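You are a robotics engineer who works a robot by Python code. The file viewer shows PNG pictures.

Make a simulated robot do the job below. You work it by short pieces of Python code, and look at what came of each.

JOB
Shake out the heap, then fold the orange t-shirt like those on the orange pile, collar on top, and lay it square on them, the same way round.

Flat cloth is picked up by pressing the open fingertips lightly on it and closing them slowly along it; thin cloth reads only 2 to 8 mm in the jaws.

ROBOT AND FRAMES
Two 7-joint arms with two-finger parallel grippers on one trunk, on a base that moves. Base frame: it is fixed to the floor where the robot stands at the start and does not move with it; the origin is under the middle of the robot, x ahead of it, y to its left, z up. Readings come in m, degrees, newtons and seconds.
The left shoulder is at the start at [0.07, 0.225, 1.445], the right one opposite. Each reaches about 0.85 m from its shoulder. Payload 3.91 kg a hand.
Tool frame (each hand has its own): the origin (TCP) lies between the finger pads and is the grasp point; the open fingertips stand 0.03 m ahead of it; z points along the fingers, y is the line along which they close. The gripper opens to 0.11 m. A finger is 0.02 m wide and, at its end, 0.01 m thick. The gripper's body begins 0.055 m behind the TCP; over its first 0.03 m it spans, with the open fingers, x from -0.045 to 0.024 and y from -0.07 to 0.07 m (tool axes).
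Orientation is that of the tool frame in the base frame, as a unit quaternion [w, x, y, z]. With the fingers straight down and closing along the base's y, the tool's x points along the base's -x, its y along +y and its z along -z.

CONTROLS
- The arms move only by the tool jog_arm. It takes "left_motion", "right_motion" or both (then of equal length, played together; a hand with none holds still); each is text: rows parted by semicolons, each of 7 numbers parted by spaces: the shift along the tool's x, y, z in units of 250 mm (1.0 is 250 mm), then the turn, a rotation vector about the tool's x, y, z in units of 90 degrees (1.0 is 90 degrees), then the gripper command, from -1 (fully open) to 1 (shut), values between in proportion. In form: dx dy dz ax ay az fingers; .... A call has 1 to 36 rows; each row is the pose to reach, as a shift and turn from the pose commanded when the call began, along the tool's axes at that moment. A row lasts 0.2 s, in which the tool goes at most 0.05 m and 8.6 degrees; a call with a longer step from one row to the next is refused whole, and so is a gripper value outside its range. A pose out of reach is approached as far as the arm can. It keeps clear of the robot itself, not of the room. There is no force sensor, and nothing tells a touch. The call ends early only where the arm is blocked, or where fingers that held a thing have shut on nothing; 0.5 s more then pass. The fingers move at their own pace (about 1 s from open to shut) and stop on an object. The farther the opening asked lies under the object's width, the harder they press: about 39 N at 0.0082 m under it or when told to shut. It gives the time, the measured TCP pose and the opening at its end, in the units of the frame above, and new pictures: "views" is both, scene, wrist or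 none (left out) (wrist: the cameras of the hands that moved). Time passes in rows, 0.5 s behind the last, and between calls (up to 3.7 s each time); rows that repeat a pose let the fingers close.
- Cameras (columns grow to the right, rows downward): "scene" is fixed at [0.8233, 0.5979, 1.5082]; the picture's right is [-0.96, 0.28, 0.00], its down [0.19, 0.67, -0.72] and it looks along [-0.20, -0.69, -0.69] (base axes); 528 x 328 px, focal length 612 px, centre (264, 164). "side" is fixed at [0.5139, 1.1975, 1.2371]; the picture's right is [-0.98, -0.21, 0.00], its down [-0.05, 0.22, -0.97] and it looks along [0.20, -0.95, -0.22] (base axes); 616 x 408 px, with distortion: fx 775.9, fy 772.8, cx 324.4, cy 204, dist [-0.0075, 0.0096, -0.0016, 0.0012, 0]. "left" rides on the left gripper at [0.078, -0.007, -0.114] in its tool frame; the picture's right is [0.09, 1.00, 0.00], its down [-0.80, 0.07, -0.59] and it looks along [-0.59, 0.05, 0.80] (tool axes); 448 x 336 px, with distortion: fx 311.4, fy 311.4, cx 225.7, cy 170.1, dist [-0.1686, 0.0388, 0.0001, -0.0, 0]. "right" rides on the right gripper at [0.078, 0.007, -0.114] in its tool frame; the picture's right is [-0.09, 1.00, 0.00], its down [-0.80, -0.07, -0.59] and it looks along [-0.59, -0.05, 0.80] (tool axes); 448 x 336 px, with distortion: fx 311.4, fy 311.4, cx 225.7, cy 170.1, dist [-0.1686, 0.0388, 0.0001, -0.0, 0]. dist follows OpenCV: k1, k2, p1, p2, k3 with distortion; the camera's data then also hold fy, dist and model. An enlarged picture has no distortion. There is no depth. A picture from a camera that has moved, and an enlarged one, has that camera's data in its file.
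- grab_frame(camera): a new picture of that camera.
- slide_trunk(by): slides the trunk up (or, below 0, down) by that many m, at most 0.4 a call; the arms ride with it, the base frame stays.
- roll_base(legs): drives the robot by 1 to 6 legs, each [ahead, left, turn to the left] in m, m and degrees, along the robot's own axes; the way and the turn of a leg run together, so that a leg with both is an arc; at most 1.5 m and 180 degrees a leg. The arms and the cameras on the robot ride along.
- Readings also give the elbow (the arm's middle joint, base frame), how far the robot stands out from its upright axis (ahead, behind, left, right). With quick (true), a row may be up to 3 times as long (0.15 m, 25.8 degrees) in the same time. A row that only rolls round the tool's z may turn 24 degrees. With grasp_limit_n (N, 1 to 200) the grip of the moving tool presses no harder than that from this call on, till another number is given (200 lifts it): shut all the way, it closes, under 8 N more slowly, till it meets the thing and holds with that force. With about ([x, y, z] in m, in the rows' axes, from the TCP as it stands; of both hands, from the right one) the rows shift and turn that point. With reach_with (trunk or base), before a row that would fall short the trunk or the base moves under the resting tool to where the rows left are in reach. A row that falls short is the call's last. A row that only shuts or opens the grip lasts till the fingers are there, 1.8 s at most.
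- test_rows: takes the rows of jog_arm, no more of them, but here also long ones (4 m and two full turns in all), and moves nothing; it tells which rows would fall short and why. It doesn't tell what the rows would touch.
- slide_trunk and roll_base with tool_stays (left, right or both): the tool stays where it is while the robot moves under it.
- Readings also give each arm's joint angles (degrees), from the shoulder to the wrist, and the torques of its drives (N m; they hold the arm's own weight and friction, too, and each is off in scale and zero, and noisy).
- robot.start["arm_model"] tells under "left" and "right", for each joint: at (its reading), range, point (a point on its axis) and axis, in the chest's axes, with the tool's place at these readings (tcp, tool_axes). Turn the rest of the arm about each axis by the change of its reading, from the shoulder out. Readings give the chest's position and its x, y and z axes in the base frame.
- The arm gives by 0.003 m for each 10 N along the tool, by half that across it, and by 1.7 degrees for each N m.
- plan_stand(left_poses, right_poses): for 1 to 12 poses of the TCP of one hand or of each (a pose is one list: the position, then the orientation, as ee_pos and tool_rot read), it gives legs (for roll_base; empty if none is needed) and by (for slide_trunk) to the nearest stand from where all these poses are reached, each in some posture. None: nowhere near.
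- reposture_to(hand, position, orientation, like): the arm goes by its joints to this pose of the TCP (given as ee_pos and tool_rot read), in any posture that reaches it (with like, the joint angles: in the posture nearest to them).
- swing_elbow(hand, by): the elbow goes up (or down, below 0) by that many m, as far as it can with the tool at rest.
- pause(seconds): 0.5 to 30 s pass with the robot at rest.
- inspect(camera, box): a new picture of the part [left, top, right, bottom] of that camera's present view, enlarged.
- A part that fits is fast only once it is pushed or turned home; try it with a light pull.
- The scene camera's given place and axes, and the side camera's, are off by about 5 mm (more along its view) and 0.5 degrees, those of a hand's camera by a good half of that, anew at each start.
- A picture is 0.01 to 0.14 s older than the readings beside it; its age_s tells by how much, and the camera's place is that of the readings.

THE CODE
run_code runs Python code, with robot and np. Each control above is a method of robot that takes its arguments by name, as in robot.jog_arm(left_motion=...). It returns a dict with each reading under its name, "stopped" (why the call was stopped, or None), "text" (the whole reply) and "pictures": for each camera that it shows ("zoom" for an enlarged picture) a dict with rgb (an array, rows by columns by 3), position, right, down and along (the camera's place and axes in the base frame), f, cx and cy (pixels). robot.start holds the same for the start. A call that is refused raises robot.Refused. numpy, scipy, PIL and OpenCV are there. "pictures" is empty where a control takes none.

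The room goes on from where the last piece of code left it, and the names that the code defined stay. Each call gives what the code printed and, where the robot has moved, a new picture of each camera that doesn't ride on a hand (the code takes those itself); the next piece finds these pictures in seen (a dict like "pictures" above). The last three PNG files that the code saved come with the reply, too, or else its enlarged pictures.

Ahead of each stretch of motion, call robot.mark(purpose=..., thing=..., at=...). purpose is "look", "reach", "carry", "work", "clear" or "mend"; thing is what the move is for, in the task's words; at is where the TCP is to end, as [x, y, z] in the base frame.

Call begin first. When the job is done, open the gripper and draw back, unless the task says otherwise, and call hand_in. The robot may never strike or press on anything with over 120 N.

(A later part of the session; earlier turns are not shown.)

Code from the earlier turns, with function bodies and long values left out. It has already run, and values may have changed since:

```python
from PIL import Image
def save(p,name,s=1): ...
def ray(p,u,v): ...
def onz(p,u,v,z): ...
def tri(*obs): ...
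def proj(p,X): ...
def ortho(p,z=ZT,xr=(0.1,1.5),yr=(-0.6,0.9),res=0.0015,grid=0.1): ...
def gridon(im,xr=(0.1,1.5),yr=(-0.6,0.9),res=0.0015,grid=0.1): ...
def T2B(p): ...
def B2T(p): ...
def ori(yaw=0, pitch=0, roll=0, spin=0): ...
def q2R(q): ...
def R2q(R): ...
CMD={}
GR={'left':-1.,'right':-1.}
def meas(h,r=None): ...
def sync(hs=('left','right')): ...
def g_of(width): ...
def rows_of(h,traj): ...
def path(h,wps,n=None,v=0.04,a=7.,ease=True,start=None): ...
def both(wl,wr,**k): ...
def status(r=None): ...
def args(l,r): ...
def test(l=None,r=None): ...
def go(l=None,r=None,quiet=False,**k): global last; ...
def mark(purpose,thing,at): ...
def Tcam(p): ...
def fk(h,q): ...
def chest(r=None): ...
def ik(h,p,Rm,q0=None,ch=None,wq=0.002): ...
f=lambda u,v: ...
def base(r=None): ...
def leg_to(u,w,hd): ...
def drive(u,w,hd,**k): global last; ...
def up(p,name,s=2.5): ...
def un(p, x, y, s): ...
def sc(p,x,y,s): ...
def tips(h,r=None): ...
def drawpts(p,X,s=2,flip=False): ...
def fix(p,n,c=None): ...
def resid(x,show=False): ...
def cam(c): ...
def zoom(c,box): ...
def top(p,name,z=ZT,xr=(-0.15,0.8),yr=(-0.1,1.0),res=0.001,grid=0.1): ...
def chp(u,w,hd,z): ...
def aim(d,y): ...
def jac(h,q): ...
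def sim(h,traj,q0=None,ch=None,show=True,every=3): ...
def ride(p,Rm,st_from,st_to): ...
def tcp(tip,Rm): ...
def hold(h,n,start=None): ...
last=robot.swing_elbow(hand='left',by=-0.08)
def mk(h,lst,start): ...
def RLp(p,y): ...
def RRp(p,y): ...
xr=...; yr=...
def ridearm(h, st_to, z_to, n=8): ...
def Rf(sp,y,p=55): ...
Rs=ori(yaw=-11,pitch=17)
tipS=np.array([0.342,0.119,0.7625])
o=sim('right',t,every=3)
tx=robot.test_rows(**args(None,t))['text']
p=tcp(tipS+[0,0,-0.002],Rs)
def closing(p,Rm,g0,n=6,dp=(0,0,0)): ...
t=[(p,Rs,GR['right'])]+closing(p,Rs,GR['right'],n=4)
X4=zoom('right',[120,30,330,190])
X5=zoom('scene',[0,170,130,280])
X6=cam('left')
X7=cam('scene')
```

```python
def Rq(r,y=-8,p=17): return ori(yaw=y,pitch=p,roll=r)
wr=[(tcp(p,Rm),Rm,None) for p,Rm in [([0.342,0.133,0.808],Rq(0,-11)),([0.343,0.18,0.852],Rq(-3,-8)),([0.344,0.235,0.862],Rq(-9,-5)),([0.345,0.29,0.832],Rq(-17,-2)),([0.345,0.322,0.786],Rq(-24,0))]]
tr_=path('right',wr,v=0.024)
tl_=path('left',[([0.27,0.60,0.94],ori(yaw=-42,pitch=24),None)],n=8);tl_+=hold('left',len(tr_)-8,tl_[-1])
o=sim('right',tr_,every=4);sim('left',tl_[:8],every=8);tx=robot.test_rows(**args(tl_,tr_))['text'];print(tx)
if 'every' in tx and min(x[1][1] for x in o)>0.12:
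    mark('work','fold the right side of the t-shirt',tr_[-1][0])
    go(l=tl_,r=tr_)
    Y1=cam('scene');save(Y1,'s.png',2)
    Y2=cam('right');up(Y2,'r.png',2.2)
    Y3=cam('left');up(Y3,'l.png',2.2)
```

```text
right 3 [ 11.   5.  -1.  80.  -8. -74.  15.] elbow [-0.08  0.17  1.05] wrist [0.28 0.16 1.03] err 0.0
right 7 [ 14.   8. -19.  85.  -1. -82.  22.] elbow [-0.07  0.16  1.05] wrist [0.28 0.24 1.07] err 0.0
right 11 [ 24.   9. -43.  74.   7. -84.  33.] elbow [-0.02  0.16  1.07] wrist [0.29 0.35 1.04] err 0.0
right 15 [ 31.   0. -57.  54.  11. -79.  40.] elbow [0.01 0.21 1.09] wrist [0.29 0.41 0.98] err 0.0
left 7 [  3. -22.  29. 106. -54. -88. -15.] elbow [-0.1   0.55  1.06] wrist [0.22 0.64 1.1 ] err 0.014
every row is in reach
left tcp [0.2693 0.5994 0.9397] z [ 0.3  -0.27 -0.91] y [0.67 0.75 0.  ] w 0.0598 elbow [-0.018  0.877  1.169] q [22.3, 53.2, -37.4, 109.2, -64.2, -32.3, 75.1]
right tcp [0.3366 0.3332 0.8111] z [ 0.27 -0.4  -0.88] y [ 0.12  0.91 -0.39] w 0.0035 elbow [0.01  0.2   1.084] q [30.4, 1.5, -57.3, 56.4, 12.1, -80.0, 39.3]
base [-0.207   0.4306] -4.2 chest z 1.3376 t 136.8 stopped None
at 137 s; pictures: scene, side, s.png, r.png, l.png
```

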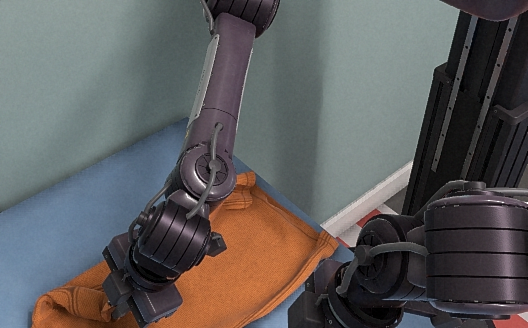

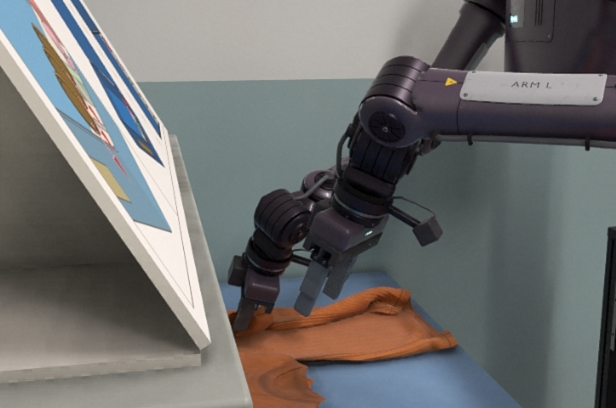

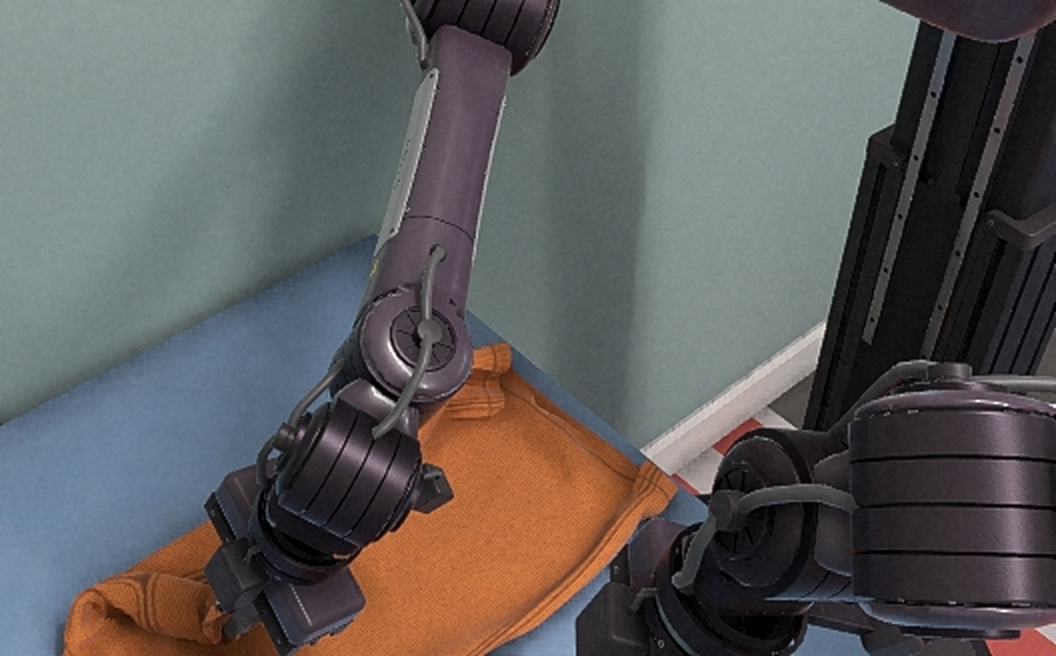

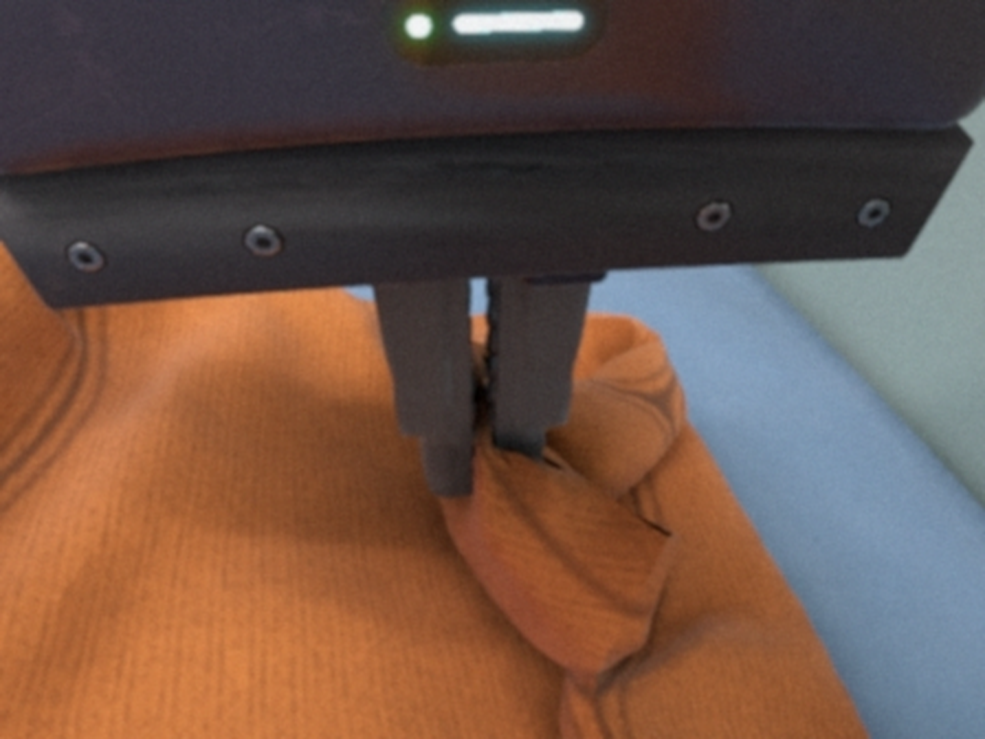

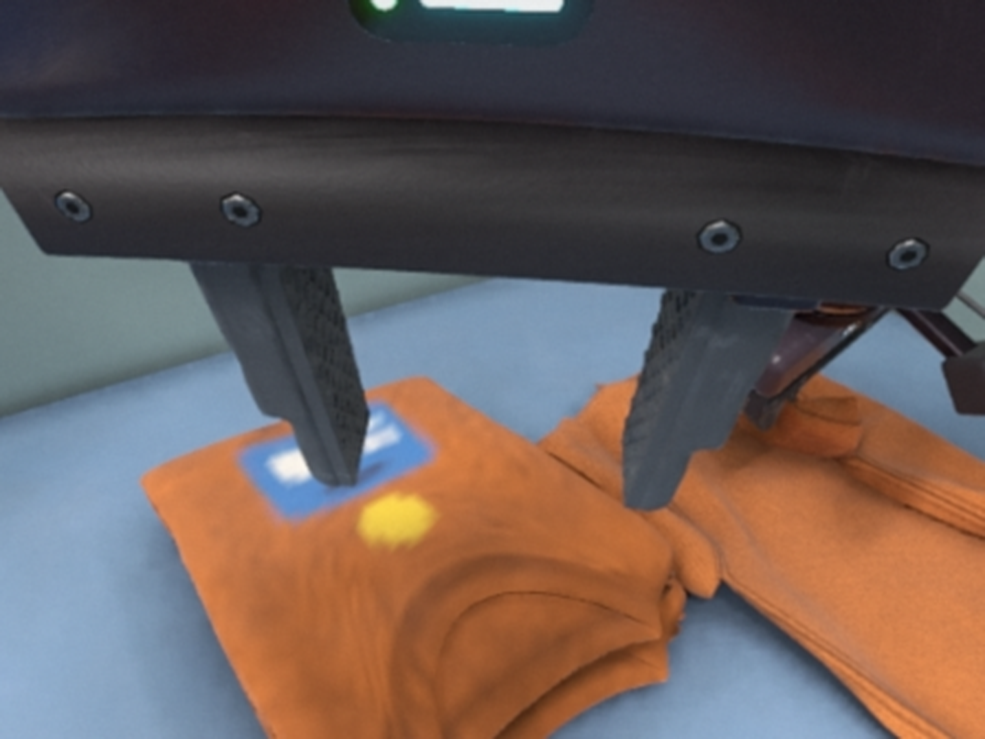

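```python
a=top(Y1,None,z=0.778,xr=(0,0.5),yr=(0.15,0.5),res=0.0006,grid=0.05);b=top(Y2,None,z=0.778,xr=(0,0.5),yr=(0.15,0.5),res=0.0006,grid=0.05)
Image.fromarray(np.hstack([a,b])).save('o1.png')
Y4=zoom('side',[205,265,465,385]);save(Y4,'z1.png',2)
Y5=zoom('scene',[20,255,150,328]);save(Y5,'z2.png',2)
```

```text
at 137 s; pictures: o1.png, z1.png, z2.png
```

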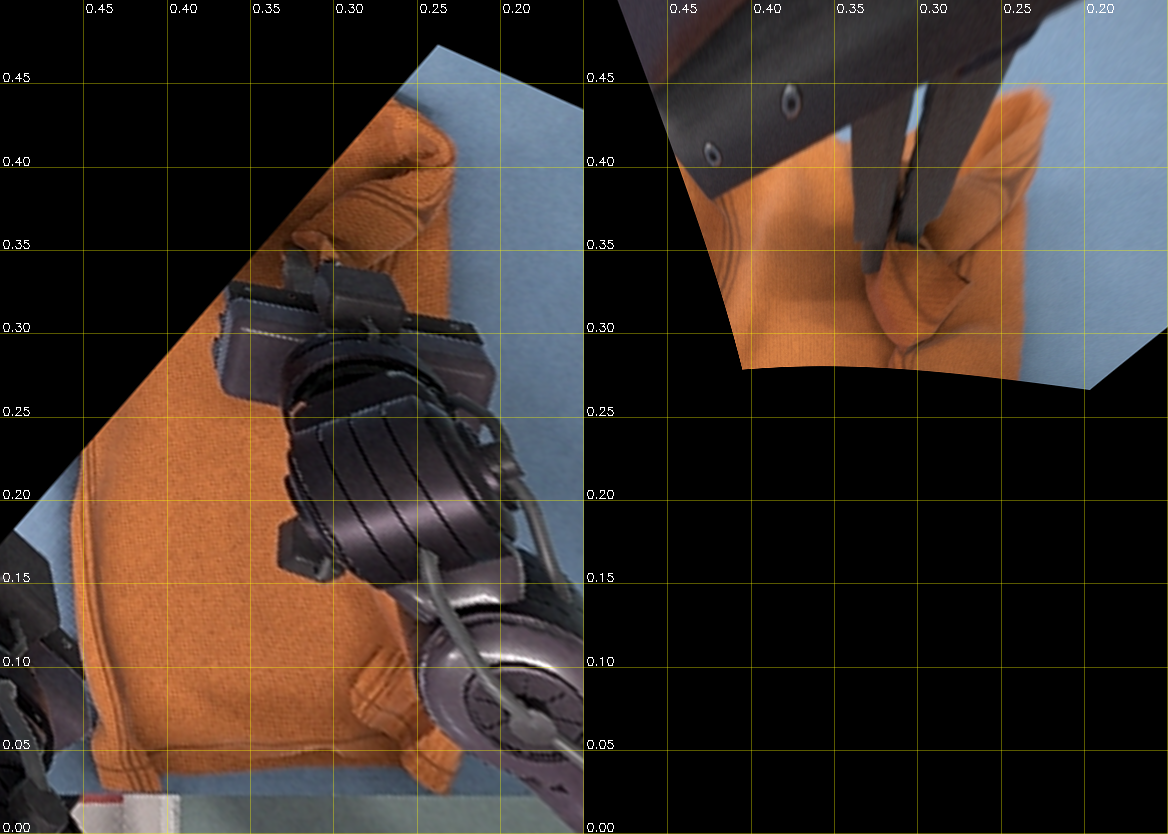

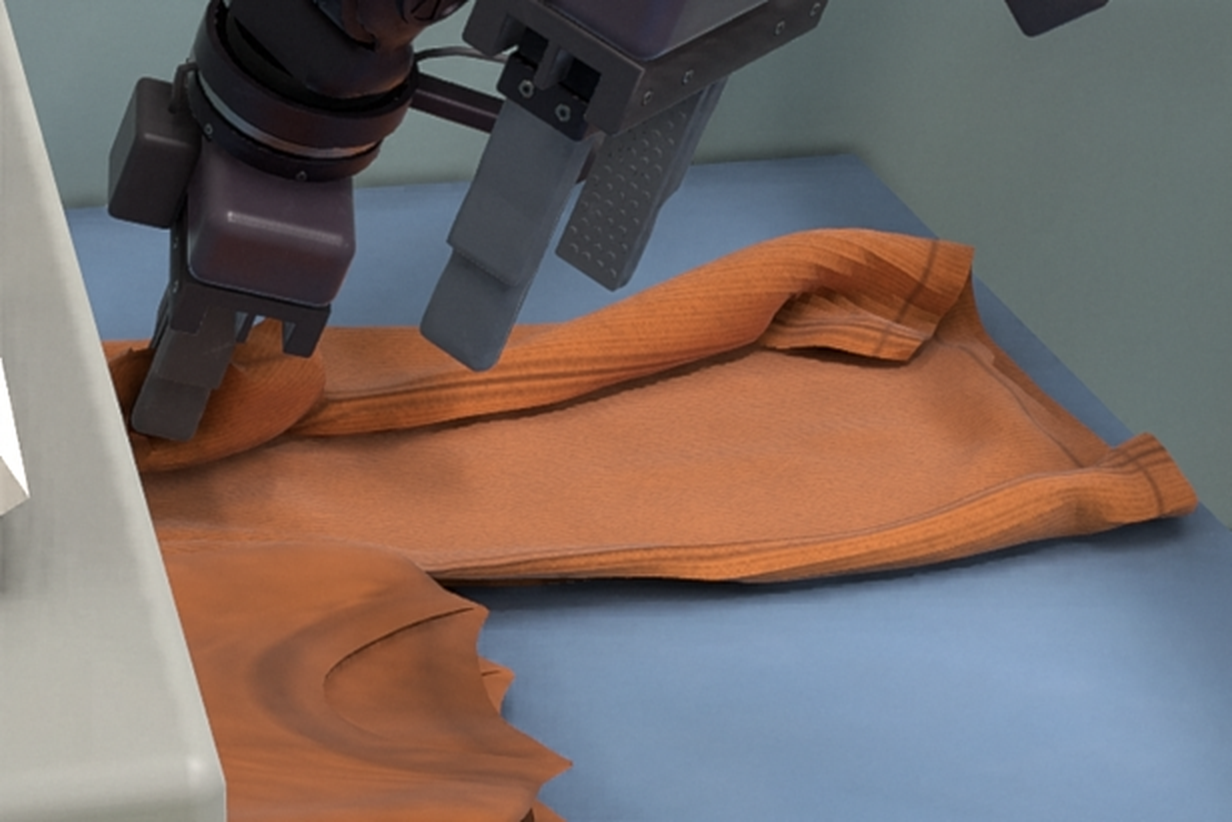

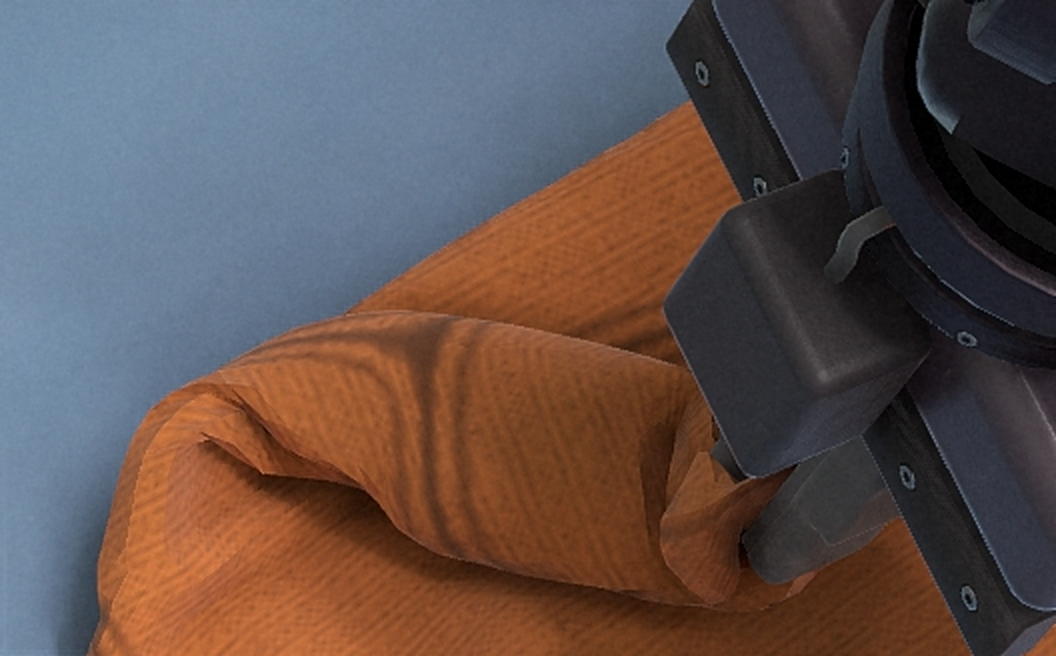

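```python
Y6=zoom('left',[100,45,230,160]);up(Y6,'l.png',2.4)
Y7=zoom('side',[235,330,335,400]);save(Y7,'z1.png',1.8)
o,d=ray(*sc(cam('side'),505,80,1));print([o+d*(w-o[1])/d[1] for w in(0.45,0.55,0.65)])
```

```text
[array([-0.027 ,  0.45  ,  1.1704]), array([0.0212, 0.55  , 1.177 ]), array([0.0693, 0.65  , 1.1836])]
at 137 s; pictures: l.png, z1.png
```

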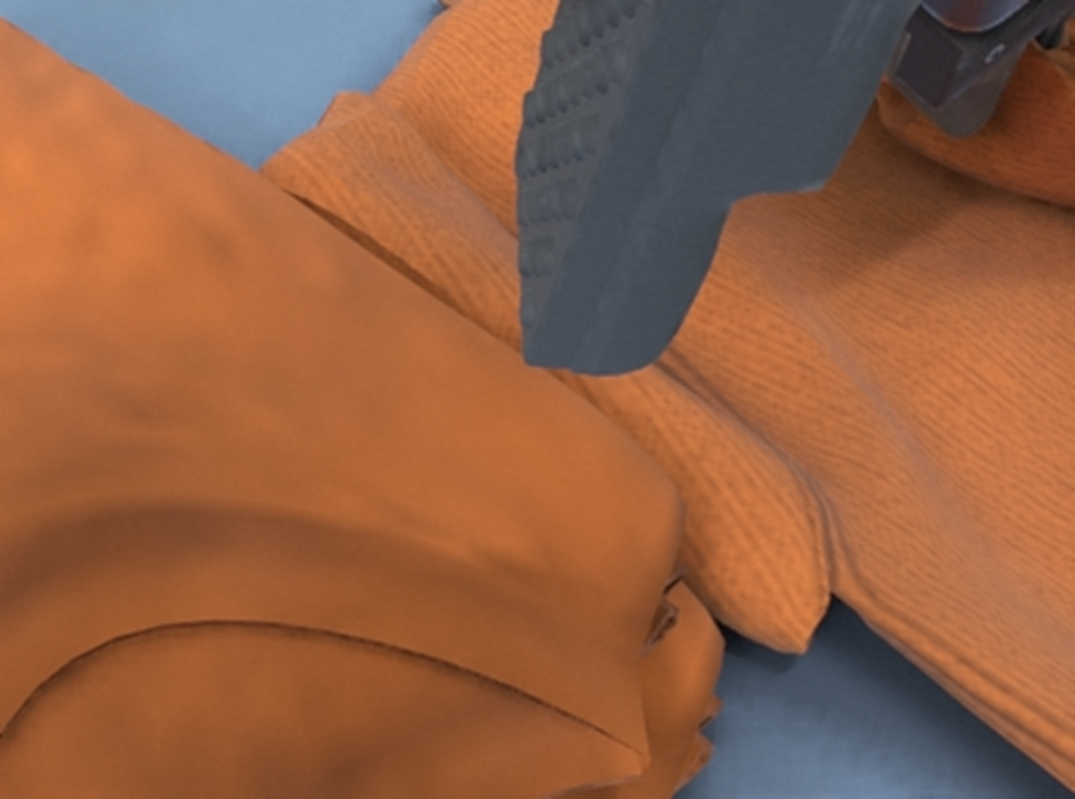

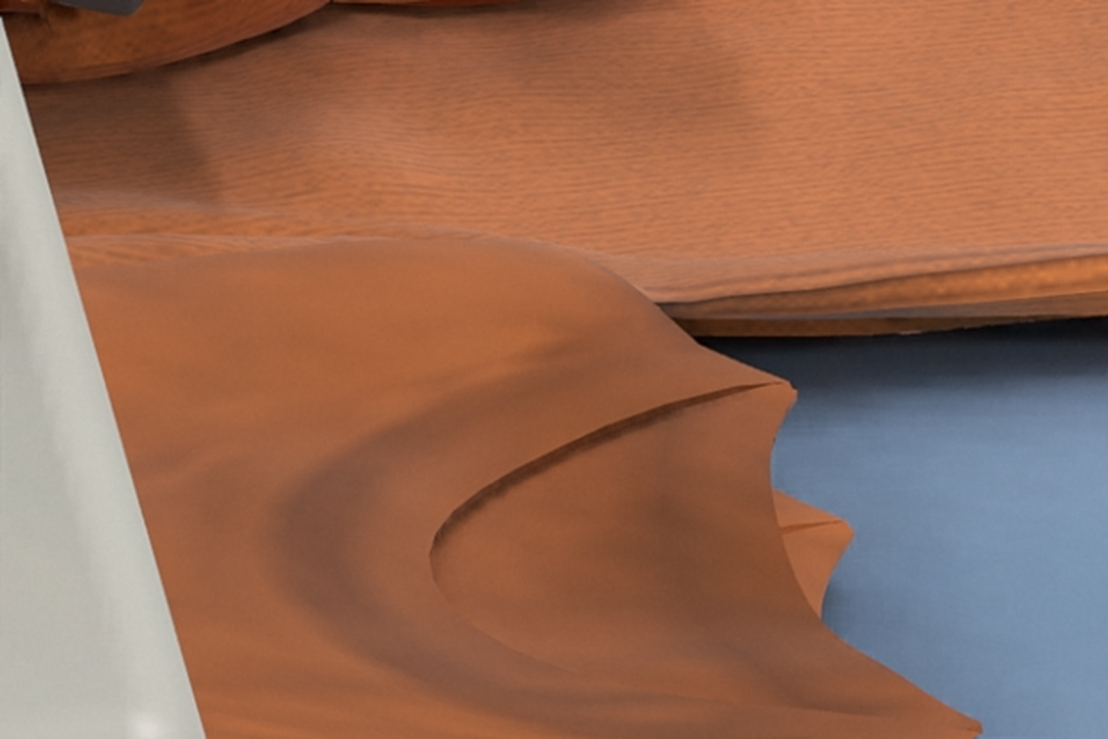

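```python
RR=CMD['right'][1];g4=g_of(0.04)
t=[(tcp([0.345,0.324,0.790],RR),RR,g_of(0.02)),(tcp([0.345,0.328,0.794],RR),RR,g4),(tcp([0.345,0.335,0.794],RR),RR,g4)]
R2q_=Rq(-14,0)
t+=path('right',[(tcp([0.335,0.378,0.79],R2q_),R2q_,None)],start=t[-1],v=0.016,ease=False)
o=sim('right',t,every=3);tx=robot.test_rows(**args(None,t))['text'];print(tx)
if 'every' in tx:
    mark('work','smooth the right sleeve of the t-shirt',t[-1][0])
    go(r=t)
    Y2=cam('right');up(Y2,'r.png',2.2)
    Y4=zoom('side',[205,285,345,378]);save(Y4,'z1.png',1.8)
```

```text
right 2 [ 32.  -1. -58.  55.  12. -81.  40.] elbow [0.02 0.21 1.09] wrist [0.29 0.42 0.99] err 0.0
right 5 [ 27.  -2. -51.  60.   9. -76.  38.] elbow [-0.    0.22  1.08] wrist [0.27 0.43 0.99] err 0.0
every row is in reach
left tcp [0.2697 0.5997 0.9396] z [ 0.3  -0.27 -0.91] y [0.67 0.75 0.  ] w 0.0598 elbow [-0.018  0.877  1.169] q [22.4, 53.2, -37.4, 109.1, -64.2, -32.3, 75.1]
right tcp [0.3259 0.3846 0.8171] z [ 0.29 -0.25 -0.93] y [ 0.07  0.97 -0.24] w 0.0405 elbow [-0.007  0.213  1.075] q [26.4, -1.0, -52.3, 61.2, 10.2, -77.0, 37.7]
base [-0.207   0.4306] -4.2 chest z 1.3376 t 138.6 stopped None
at 139 s; pictures: scene, side, r.png, z1.png
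```

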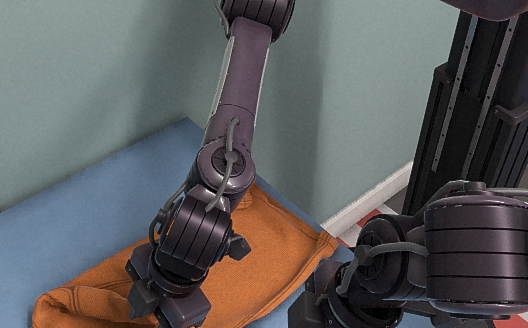

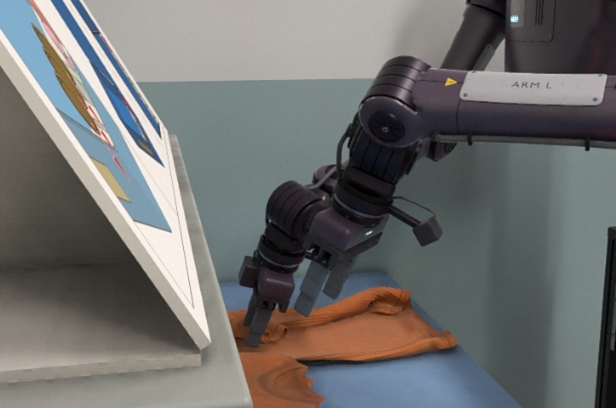

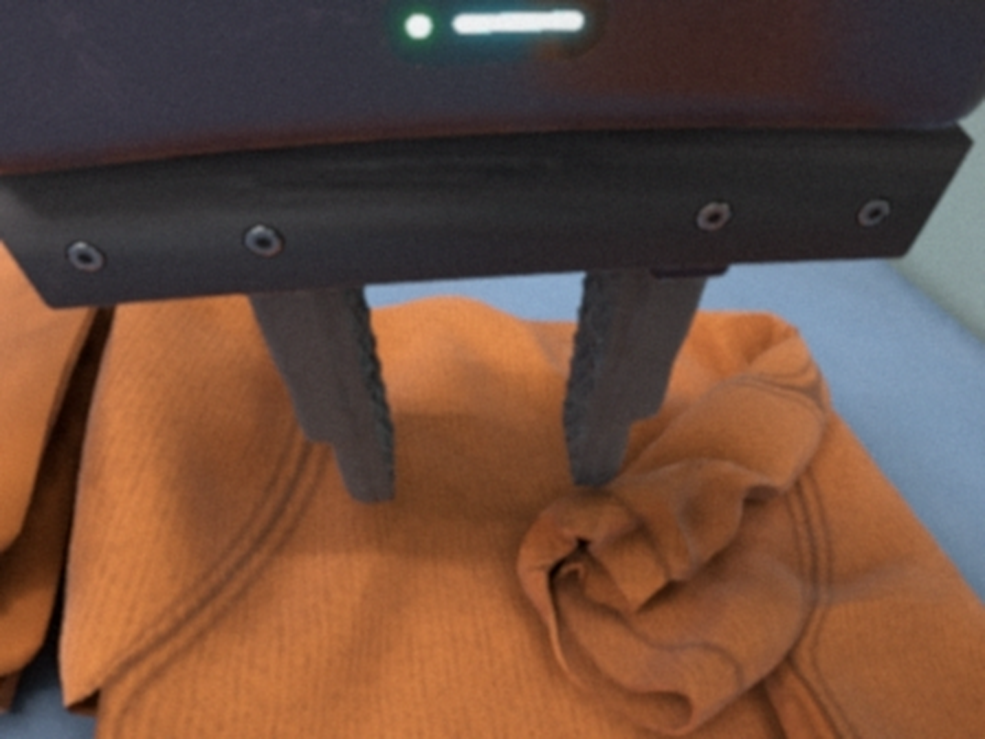

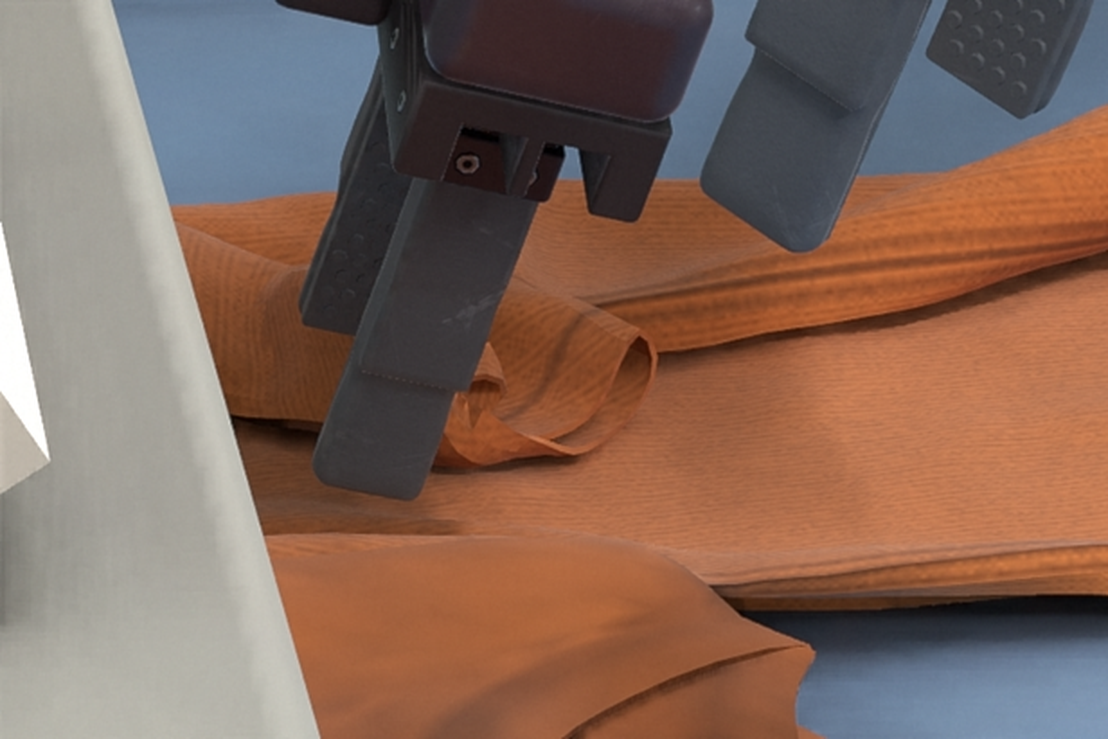

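```python
R3q=Rq(-8,0)
t=[(tcp([0.338,0.38,0.778],R3q),R3q,g4),(tcp([0.34,0.38,0.7685],R3q),R3q,g4)]
t+=path('right',[(tcp([0.34,0.34,0.7685],R3q),R3q,None)],start=t[-1],n=4,ease=False)
R4q=ori(yaw=0,pitch=22)
t+=path('right',[(tcp([0.335,0.338,0.81],R3q),R3q,None),(tcp([0.24,0.24,0.90],R4q),R4q,g_of(0.05))],start=t[-1],v=0.035)
Rl2=ori(yaw=-5,pitch=20)
tl_=hold('left',len(t)-6)+path('left',[(tcp([0.31,0.49,0.885],Rl2),Rl2,g_of(0.05))],n=6)
o=sim('right',t,every=4);sim('left',tl_,every=99);tx=robot.test_rows(**args(tl_,t))['text'];print(tx)
if 'every' in tx:
    mark('work','slide the t-shirt clear of the pile',t[5][0])
    go(l=tl_,r=t)
    Y2=cam('right');up(Y2,'r.png',2.2)
    Y3=cam('left');up(Y3,'l.png',2.2)
```

```text
right 3 [ 23.  -0. -43.  61.   4. -69.  34.] elbow [-0.02  0.21  1.07] wrist [0.28 0.39 0.98] err 0.0
right 7 [ 20.   4. -40.  71.   3. -75.  33.] elbow [-0.04  0.19  1.06] wrist [0.27 0.37 1.01] err 0.0
right 11 [  5.  10. -27. 100.  -2. -83.  27.] elbow [-0.11  0.16  1.04] wrist [0.21 0.31 1.08] err 0.0
right 14 [-11.   7. -11. 115.  -9. -82.  18.] elbow [-0.19  0.17  1.04] wrist [0.16 0.24 1.1 ] err 0.0
left 14 [ 31.  23. -44.  91. -74. -64. 115.] elbow [0.04 0.75 1.1 ] wrist [0.23 0.5  1.09] err 0.0
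every row is in reach
left tcp [0.2996 0.49   0.9126] z [ 0.34 -0.03 -0.94] y [0.09 1.   0.  ] w 0.0497 elbow [0.043 0.746 1.103] q [30.7, 23.3, -43.5, 91.6, -74.5, -64.9, 115.3]
right tcp [0.229  0.2398 0.9272] z [ 0.38 -0.   -0.93] y [ 0.  1. -0.] w 0.0483 elbow [-0.193  0.169  1.042] q [-11.2, 7.6, -11.8, 116.0, -7.2, -81.4, 17.4]
base [-0.207   0.4306] -4.2 chest z 1.3376 t 142.7 stopped None
at 143 s; pictures: scene, side, r.png, l.png
```

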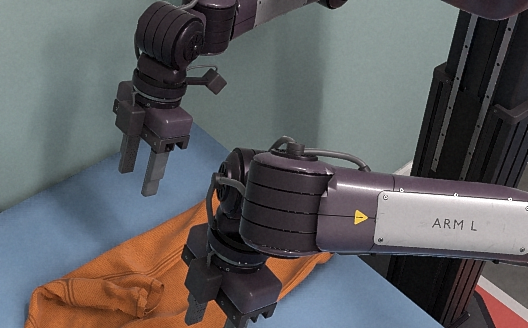

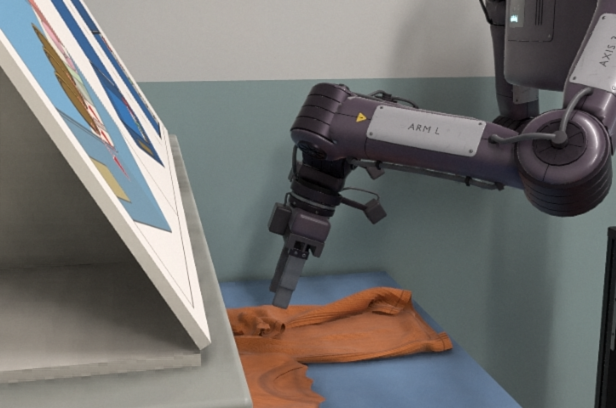

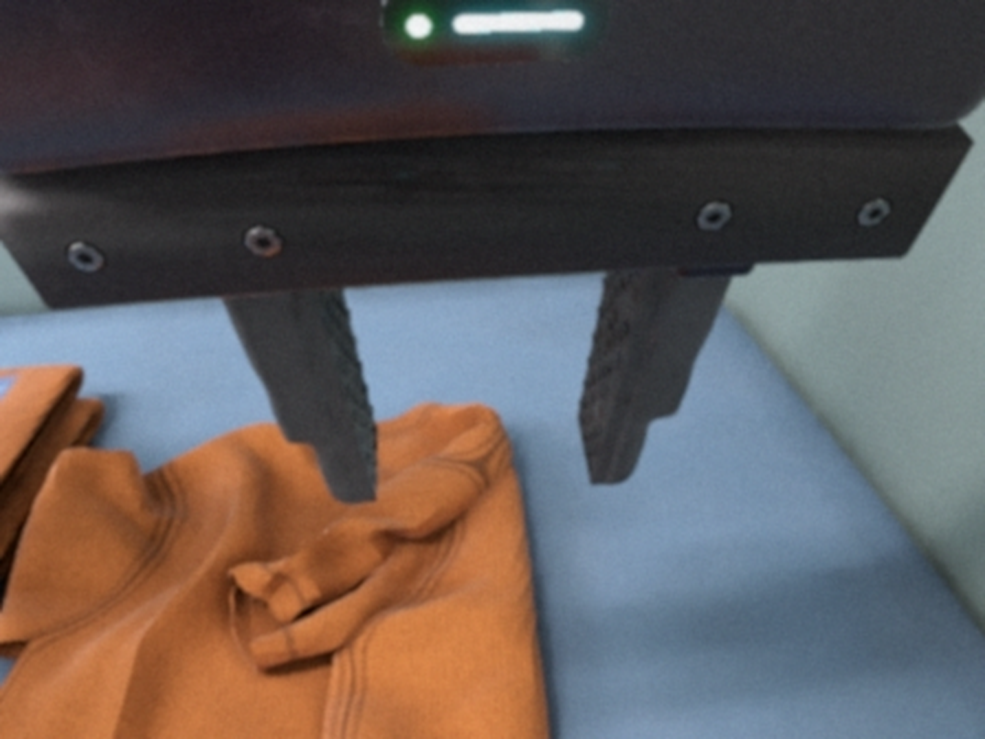

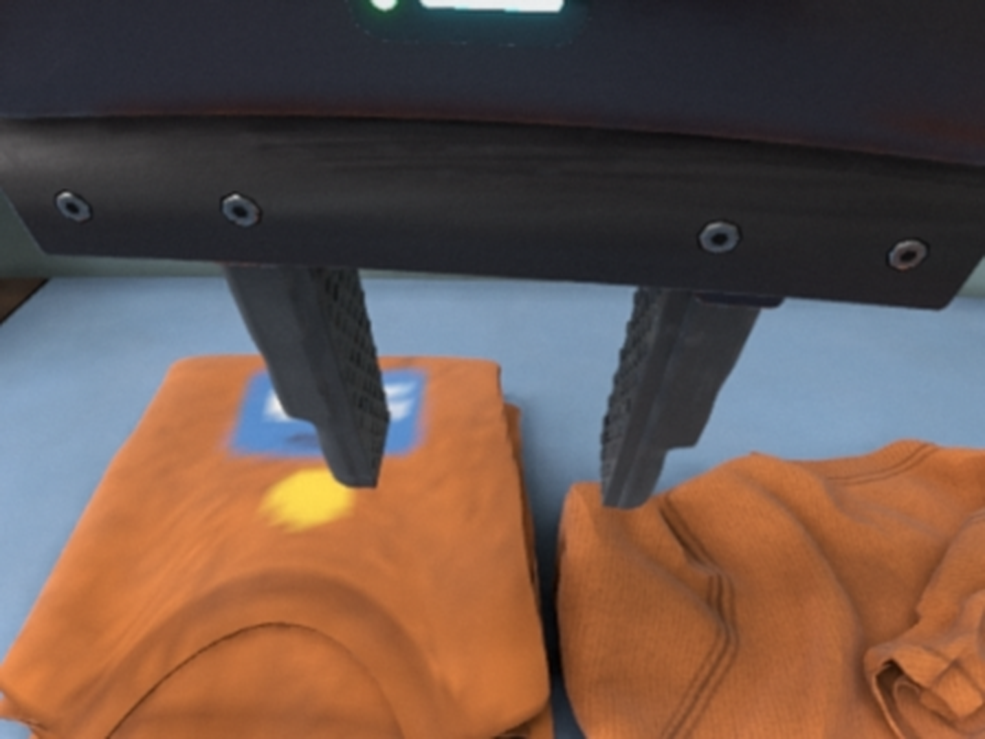

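```python
xr2=(0.24,0.50);yr2=(0.17,0.52)
a=top(Y2,None,z=0.78,xr=xr2,yr=yr2,res=0.0005,grid=0.05);b=top(Y3,None,z=0.78,xr=xr2,yr=yr2,res=0.0005,grid=0.05)
Image.fromarray(np.vstack([a,b])).save('o1.png')
Y6=zoom('left',[110,0,260,125]);up(Y6,'l.png',2.3)
Y7=zoom('right',[310,25,448,160]);up(Y7,'r.png',2.3)
```

```text
at 143 s; pictures: o1.png, l.png, r.png
```

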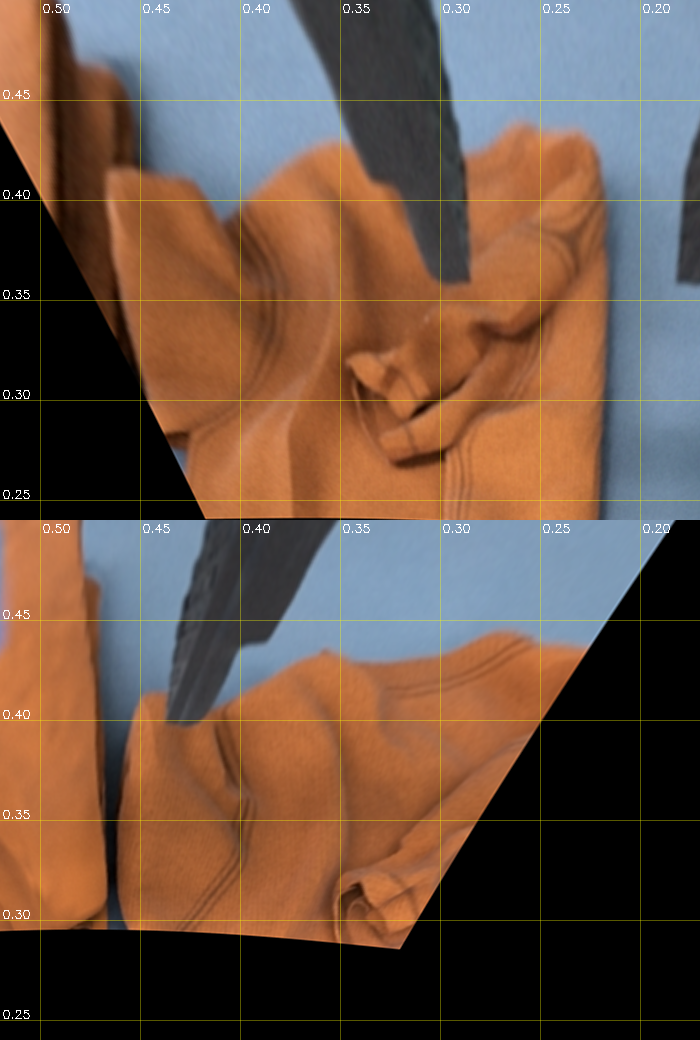

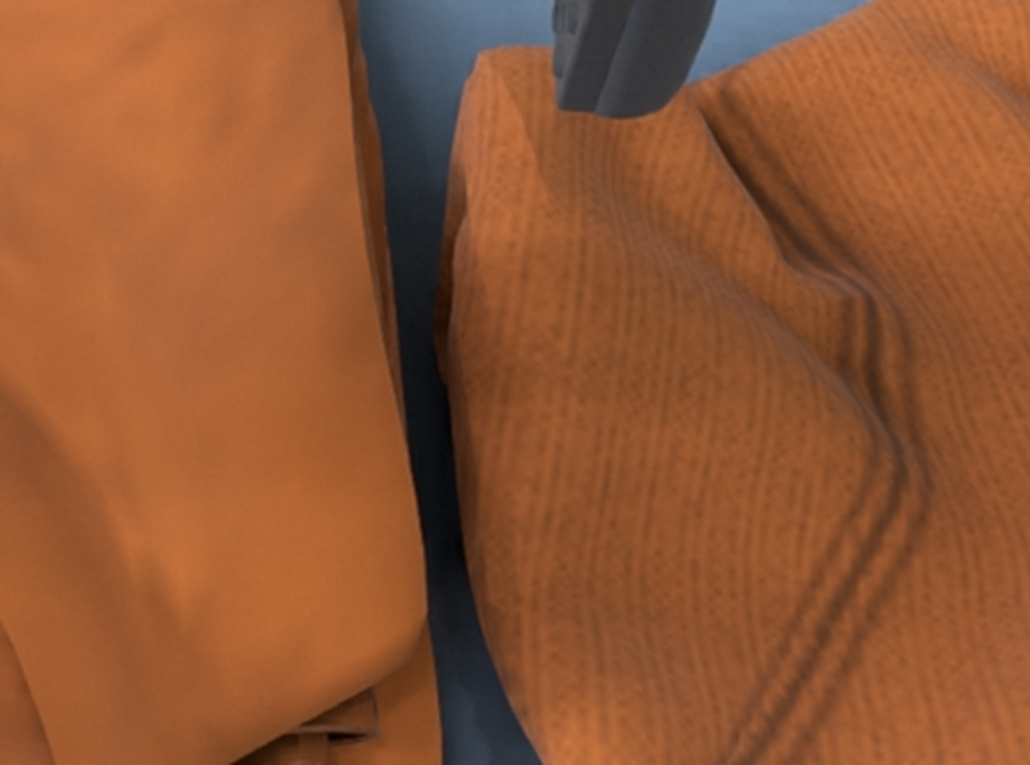

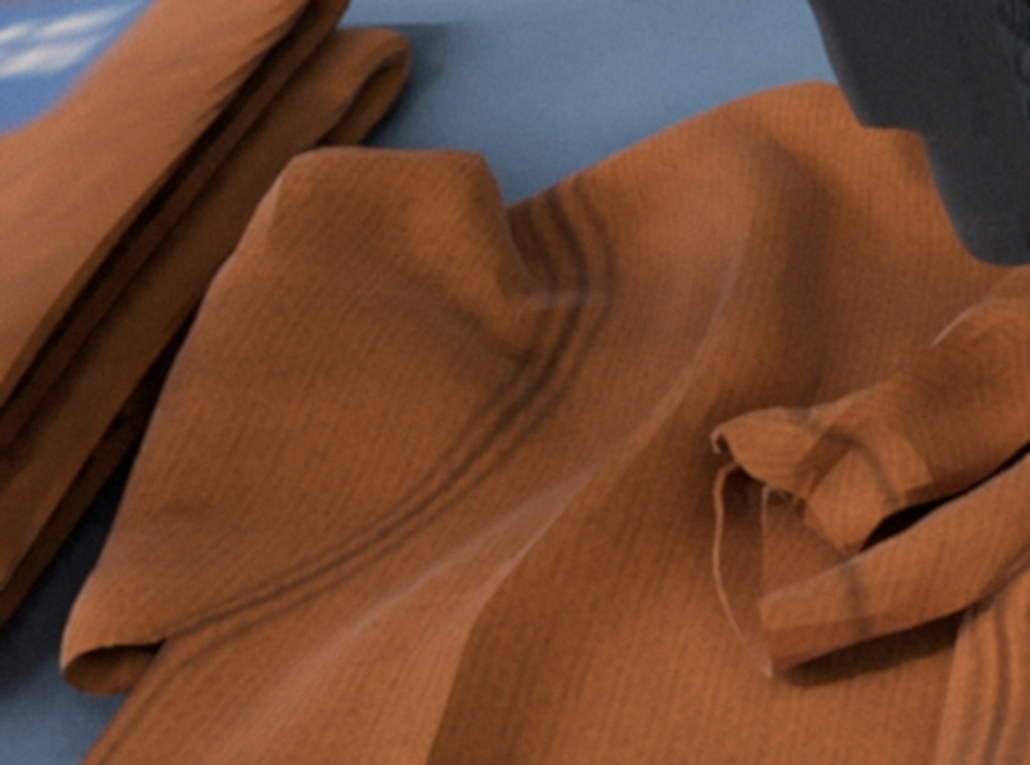

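```python
print('arch top far',tri(un(Y6,482,52,2.3),un(Y7,297,155,2.3)))
print('shoulder',tri(un(Y6,722,80,2.3),un(Y7,552,190,2.3)))
print('seam bend',tri(un(Y6,865,290,2.3),un(Y7,572,298,2.3)))
print('pile edge',[onz(*un(Y6,x,y,2.3),z)[:2].round(3) for x,y,z in[(385,180,0.773),(395,300,0.773),(415,500,0.786),(428,620,0.786)]])
print('sleeve edge',[onz(*un(Y6,x,y,2.3),z)[:2].round(3) for x,y,z in[(455,150,0.785),(435,310,0.775),(460,500,0.783),(490,680,0.78)]])
def Rw(r,y=0,p=20): return ori(yaw=y,pitch=p,roll=r)
tipA=np.array([0.372,0.441,0.768])
wl=[(tcp(p,Rm),Rm,None) for p,Rm in [(tipA+[0,0,0.05],Rw(0)),(tipA,Rw(0)),([0.375,0.455,0.815],Rw(0)),([0.378,0.485,0.82],Rw(0)),([0.375,0.44,0.86],Rw(4)),([0.372,0.38,0.865],Rw(10)),([0.37,0.335,0.835],Rw(16)),([0.37,0.315,0.80],Rw(22)),([0.37,0.26,0.80],Rw(14))]]
t=path('left',wl,v=0.025);sim('left',t,every=3);print(robot.test_rows(**args(t,None))['text'])
```

```text
arch top far (array([0.3962, 0.4526, 0.7947]), [0.0008, 0.0008])
shoulder (array([0.4079, 0.4074, 0.7742]), [0.0035, 0.0035])
seam bend (array([0.3701, 0.3921, 0.7702]), [0.0003, 0.0003])
pile edge [array([0.389, 0.467]), array([0.365, 0.467]), array([0.323, 0.468]), array([0.307, 0.468])]
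sleeve edge [array([0.385, 0.457]), array([0.362, 0.461]), array([0.325, 0.462]), array([0.303, 0.46 ])]
left 2 [ 37.  17. -50.  76. -59. -62. 105.] elbow [0.07 0.71 1.11] wrist [0.28 0.46 1.06] err 0.0
left 5 [ 41.  13. -59.  62. -44. -55.  98.] elbow [0.08 0.69 1.12] wrist [0.3  0.44 1.01] err 0.0
left 8 [ 41.  14. -59.  62. -44. -54.  98.] elbow [0.08 0.69 1.12] wrist [0.3  0.45 1.01] err 0.0
left 11 [ 40.  17. -54.  68. -52. -58. 102.] elbow [0.08 0.71 1.12] wrist [0.3  0.47 1.04] err 0.0
left 14 [ 44.   5. -52.  61. -57. -70. 106.] elbow [0.1  0.64 1.13] wrist [0.3  0.39 1.07] err 0.0
left 17 [ 50. -11. -59.  40. -47. -73. 103.] elbow [0.1  0.56 1.16] wrist [0.3  0.3  1.05] err 0.0
left 20 [ 42. -18. -60.  31.  -4. -78.  67.] elbow [0.06 0.53 1.14] wrist [0.28 0.27 1.  ] err 0.046
left 23 [ 39. -18. -58.  37.   0. -76.  62.] elbow [0.05 0.53 1.13] wrist [0.26 0.26 1.01] err 0.062
left hand would fall short: row 19, 20, 21, 22, 23, 24 (row 19: the arm would meet the robot's body; short by 0.008 m and 1.0 degrees; no clear posture reaches the last pose from here; it does with the base 0.0 m ahead and -0.1 to the left and the trunk moved by -0.15; with reach_with the robot looks for a place from which the rows are in reach)
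at 143 s; pictures: scene, side
```

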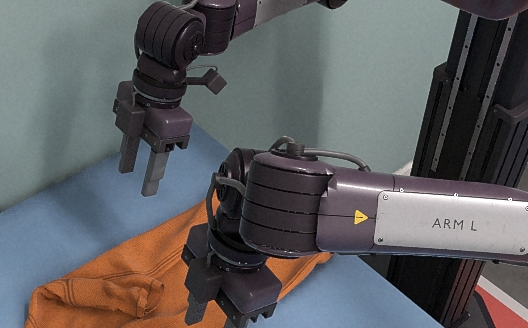

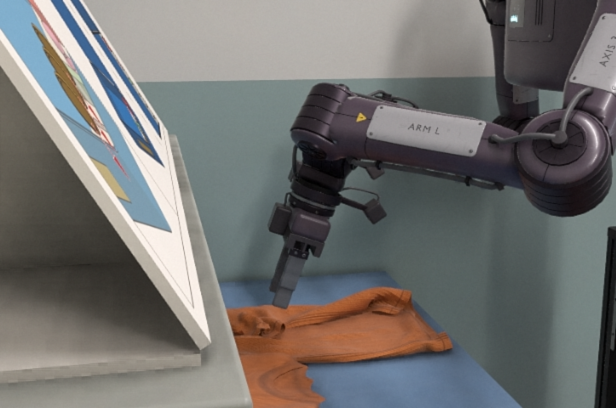

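```python
E1=zoom('side',[395,315,470,365]);save(E1,'z1.png',1.6)
Rh=ori(yaw=0,pitch=5,roll=-10)
t=path('left',[(tcp([0.15,0.48,0.88],Rw(-8,0,12)),Rw(-8,0,12),None),(tcp([0.045,0.425,0.83],Rh),Rh,None),(tcp([0.045,0.42,0.775],Rh),Rh,None),(tcp([0.045,0.38,0.82],Rh),Rh,None),(tcp([0.045,0.33,0.785],Rh),Rh,None)])
sim('left',t);print(robot.test_rows(**args(t,None))['text'])
wl=[(tcp(p,Rm),Rm,None) for p,Rm in [(tipA+[0,0,0.05],Rw(0)),(tipA,Rw(0)),([0.375,0.455,0.815],Rw(0)),([0.378,0.485,0.82],Rw(0)),([0.375,0.44,0.86],Rw(8)),([0.372,0.38,0.865],Rw(16)),([0.37,0.335,0.835],Rw(24)),([0.37,0.315,0.80],Rw(30)),([0.37,0.26,0.80],Rw(20))]]
t=path('right',wl,v=0.035);sim('right',t,every=3);
```

```text
left 2 [ 31.  31. -53. 104. -81. -57. 136.] elbow [0.04 0.78 1.12] wrist [0.17 0.5  1.09] err 0.0
left 5 [ 26.  35. -59. 117. -83. -56. 150.] elbow [0.01 0.8  1.11] wrist [0.09 0.51 1.09] err 0.0
left 8 [ 20.  30. -68. 113. -71. -61. 147.] elbow [-0.01  0.78  1.09] wrist [0.03 0.46 1.05] err 0.0
left 11 [ 19.  24. -69. 106. -66. -64. 141.] elbow [-0.02  0.75  1.07] wrist [0.03 0.43 1.03] err 0.0
left 14 [ 23.  14. -76.  93. -56. -63. 136.] elbow [0.   0.69 1.07] wrist [0.03 0.37 1.  ] err 0.0
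every row is in reach
right 2 [  7.   7. -30.  99.  -1. -83.  27.] elbow [-0.1   0.17  1.04] wrist [0.22 0.33 1.1 ] err 0.0
right 5 [ 22.  -3. -38.  74.   3. -76.  32.] elbow [-0.03  0.22  1.07] wrist [0.28 0.42 1.07] err 0.0
right 8 [ 27.  -9. -40.  55.   3. -66.  34.] elbow [-0.    0.25  1.08] wrist [0.3  0.44 1.01] err 0.0
right 11 [ 29. -12. -41.  52.   4. -66.  34.] elbow [0.01 0.27 1.09] wrist [0.3  0.47 1.02] err 0.0
right 14 [ 20.  -9. -24.  71.  -8. -71.  28.] elbow [-0.03  0.25  1.07] wrist [0.3  0.39 1.07] err 0.0
right 17 [ 16. -14.   8.  73. -31. -69.  16.] elbow [-0.05  0.26  1.06] wrist [0.3  0.26 1.03] err 0.0
right 20 [ 18.  -9.  17.  64. -35. -64.  11.] elbow [-0.04  0.24  1.06] wrist [0.3  0.19 0.99] err 0.0
right 21 [ 17.  -8.  15.  66. -33. -65.  11.] elbow [-0.04  0.23  1.06] wrist [0.3  0.18 0.99] err 0.0
at 143 s; pictures: scene, side, z1.png
```

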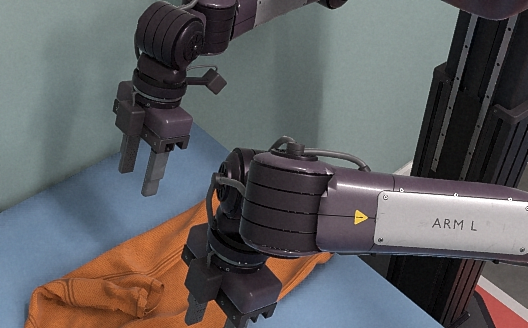

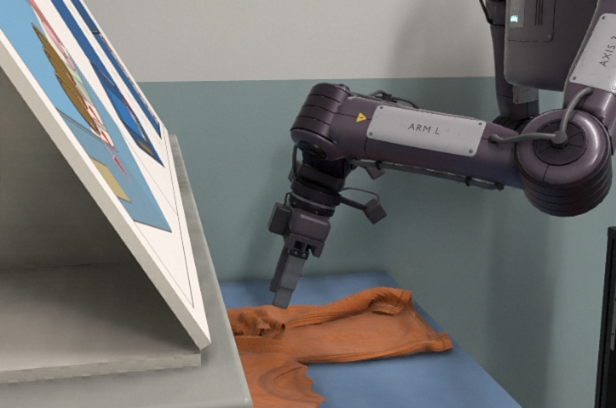

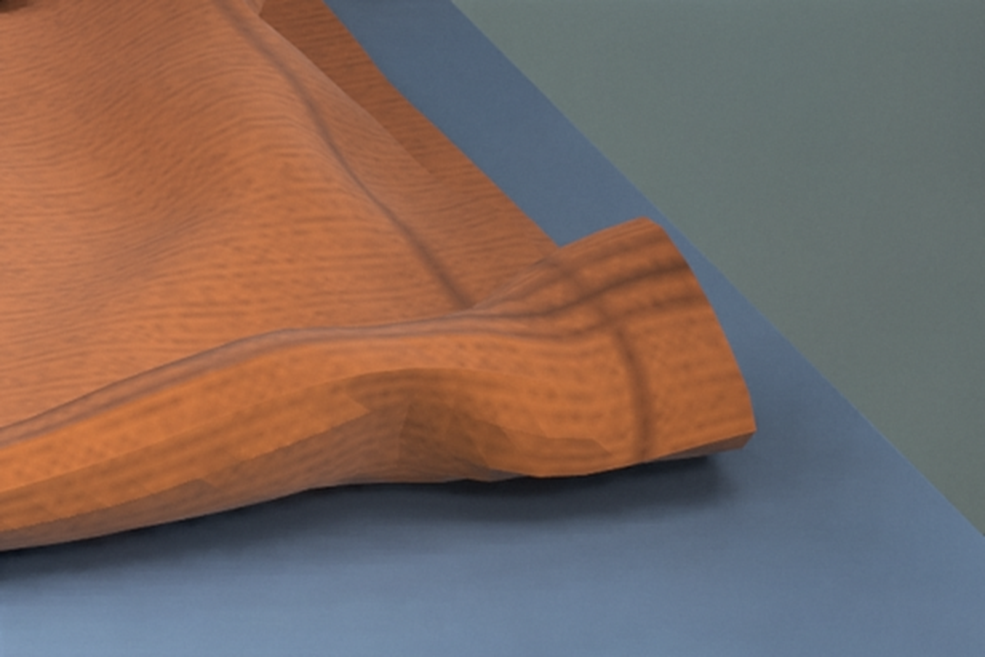

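```python
mark('reach','left side of the t-shirt',[0.045,0.42,0.85])
last=robot.swing_elbow(hand='left',by=-0.06);status()
Rh=ori(yaw=0,pitch=10,roll=-4)
Ra_=Rw(0,0,20)
tl_,tr_=both([(tcp([0.16,0.49,0.88],Rw(-4,0,16)),Rw(-4,0,16),None),(tcp([0.048,0.425,0.825],Rh),Rh,g_of(0.055))],[(tcp([0.30,0.29,0.88],Ra_),Ra_,None),(tcp([0.372,0.438,0.825],Ra_),Ra_,g_of(0.032))])
sim('left',tl_);o=sim('right',tr_);tx=robot.test_rows(**args(tl_,tr_))['text'];print(tx)
```

```text
left tcp [0.2992 0.4893 0.9131] z [ 0.34 -0.03 -0.94] y [0.09 1.   0.  ] w 0.0497 elbow [-0.044  0.691  1.049] q [10.7, 10.0, -21.8, 96.8, -46.4, -81.7, 68.4]
right tcp [0.2286 0.2393 0.9272] z [ 0.38 -0.   -0.93] y [ 0.  1. -0.] w 0.0483 elbow [-0.193  0.169  1.041] q [-11.2, 7.6, -11.8, 116.0, -7.2, -81.5, 17.4]
base [-0.207   0.4306] -4.2 chest z 1.3372 t 144.0 stopped None
left 2 [ -2.  10. -20. 110. -48. -85.  72.] elbow [-0.11  0.7   1.04] wrist [0.16 0.5  1.09] err 0.0
left 5 [-14.  17. -25. 121. -46. -85.  80.] elbow [-0.17  0.73  1.05] wrist [0.08 0.5  1.09] err 0.0
left 8 [ -5.  26. -51. 116. -36. -82.  95.] elbow [-0.13  0.77  1.06] wrist [0.02 0.45 1.05] err 0.0
left 9 [ -3.  26. -55. 115. -35. -82.  97.] elbow [-0.12  0.77  1.06] wrist [0.01 0.44 1.04] err 0.0
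right 2 [  2.   6. -19. 102.  -5. -82.  21.] elbow [-0.13  0.18  1.04] wrist [0.21 0.28 1.09] err 0.0
right 5 [ 14.   2. -30.  84.  -0. -77.  26.] elbow [-0.06  0.2   1.05] wrist [0.26 0.35 1.06] err 0.0
right 8 [ 25.  -7. -38.  63.   4. -70.  30.] elbow [-0.01  0.24  1.07] wrist [0.29 0.43 1.04] err 0.0
right 9 [ 26.  -9. -39.  60.   5. -69.  31.] elbow [-0.01  0.25  1.08] wrist [0.3  0.44 1.03] err 0.0
every row is in reach
at 144 s; pictures: scene, side
```

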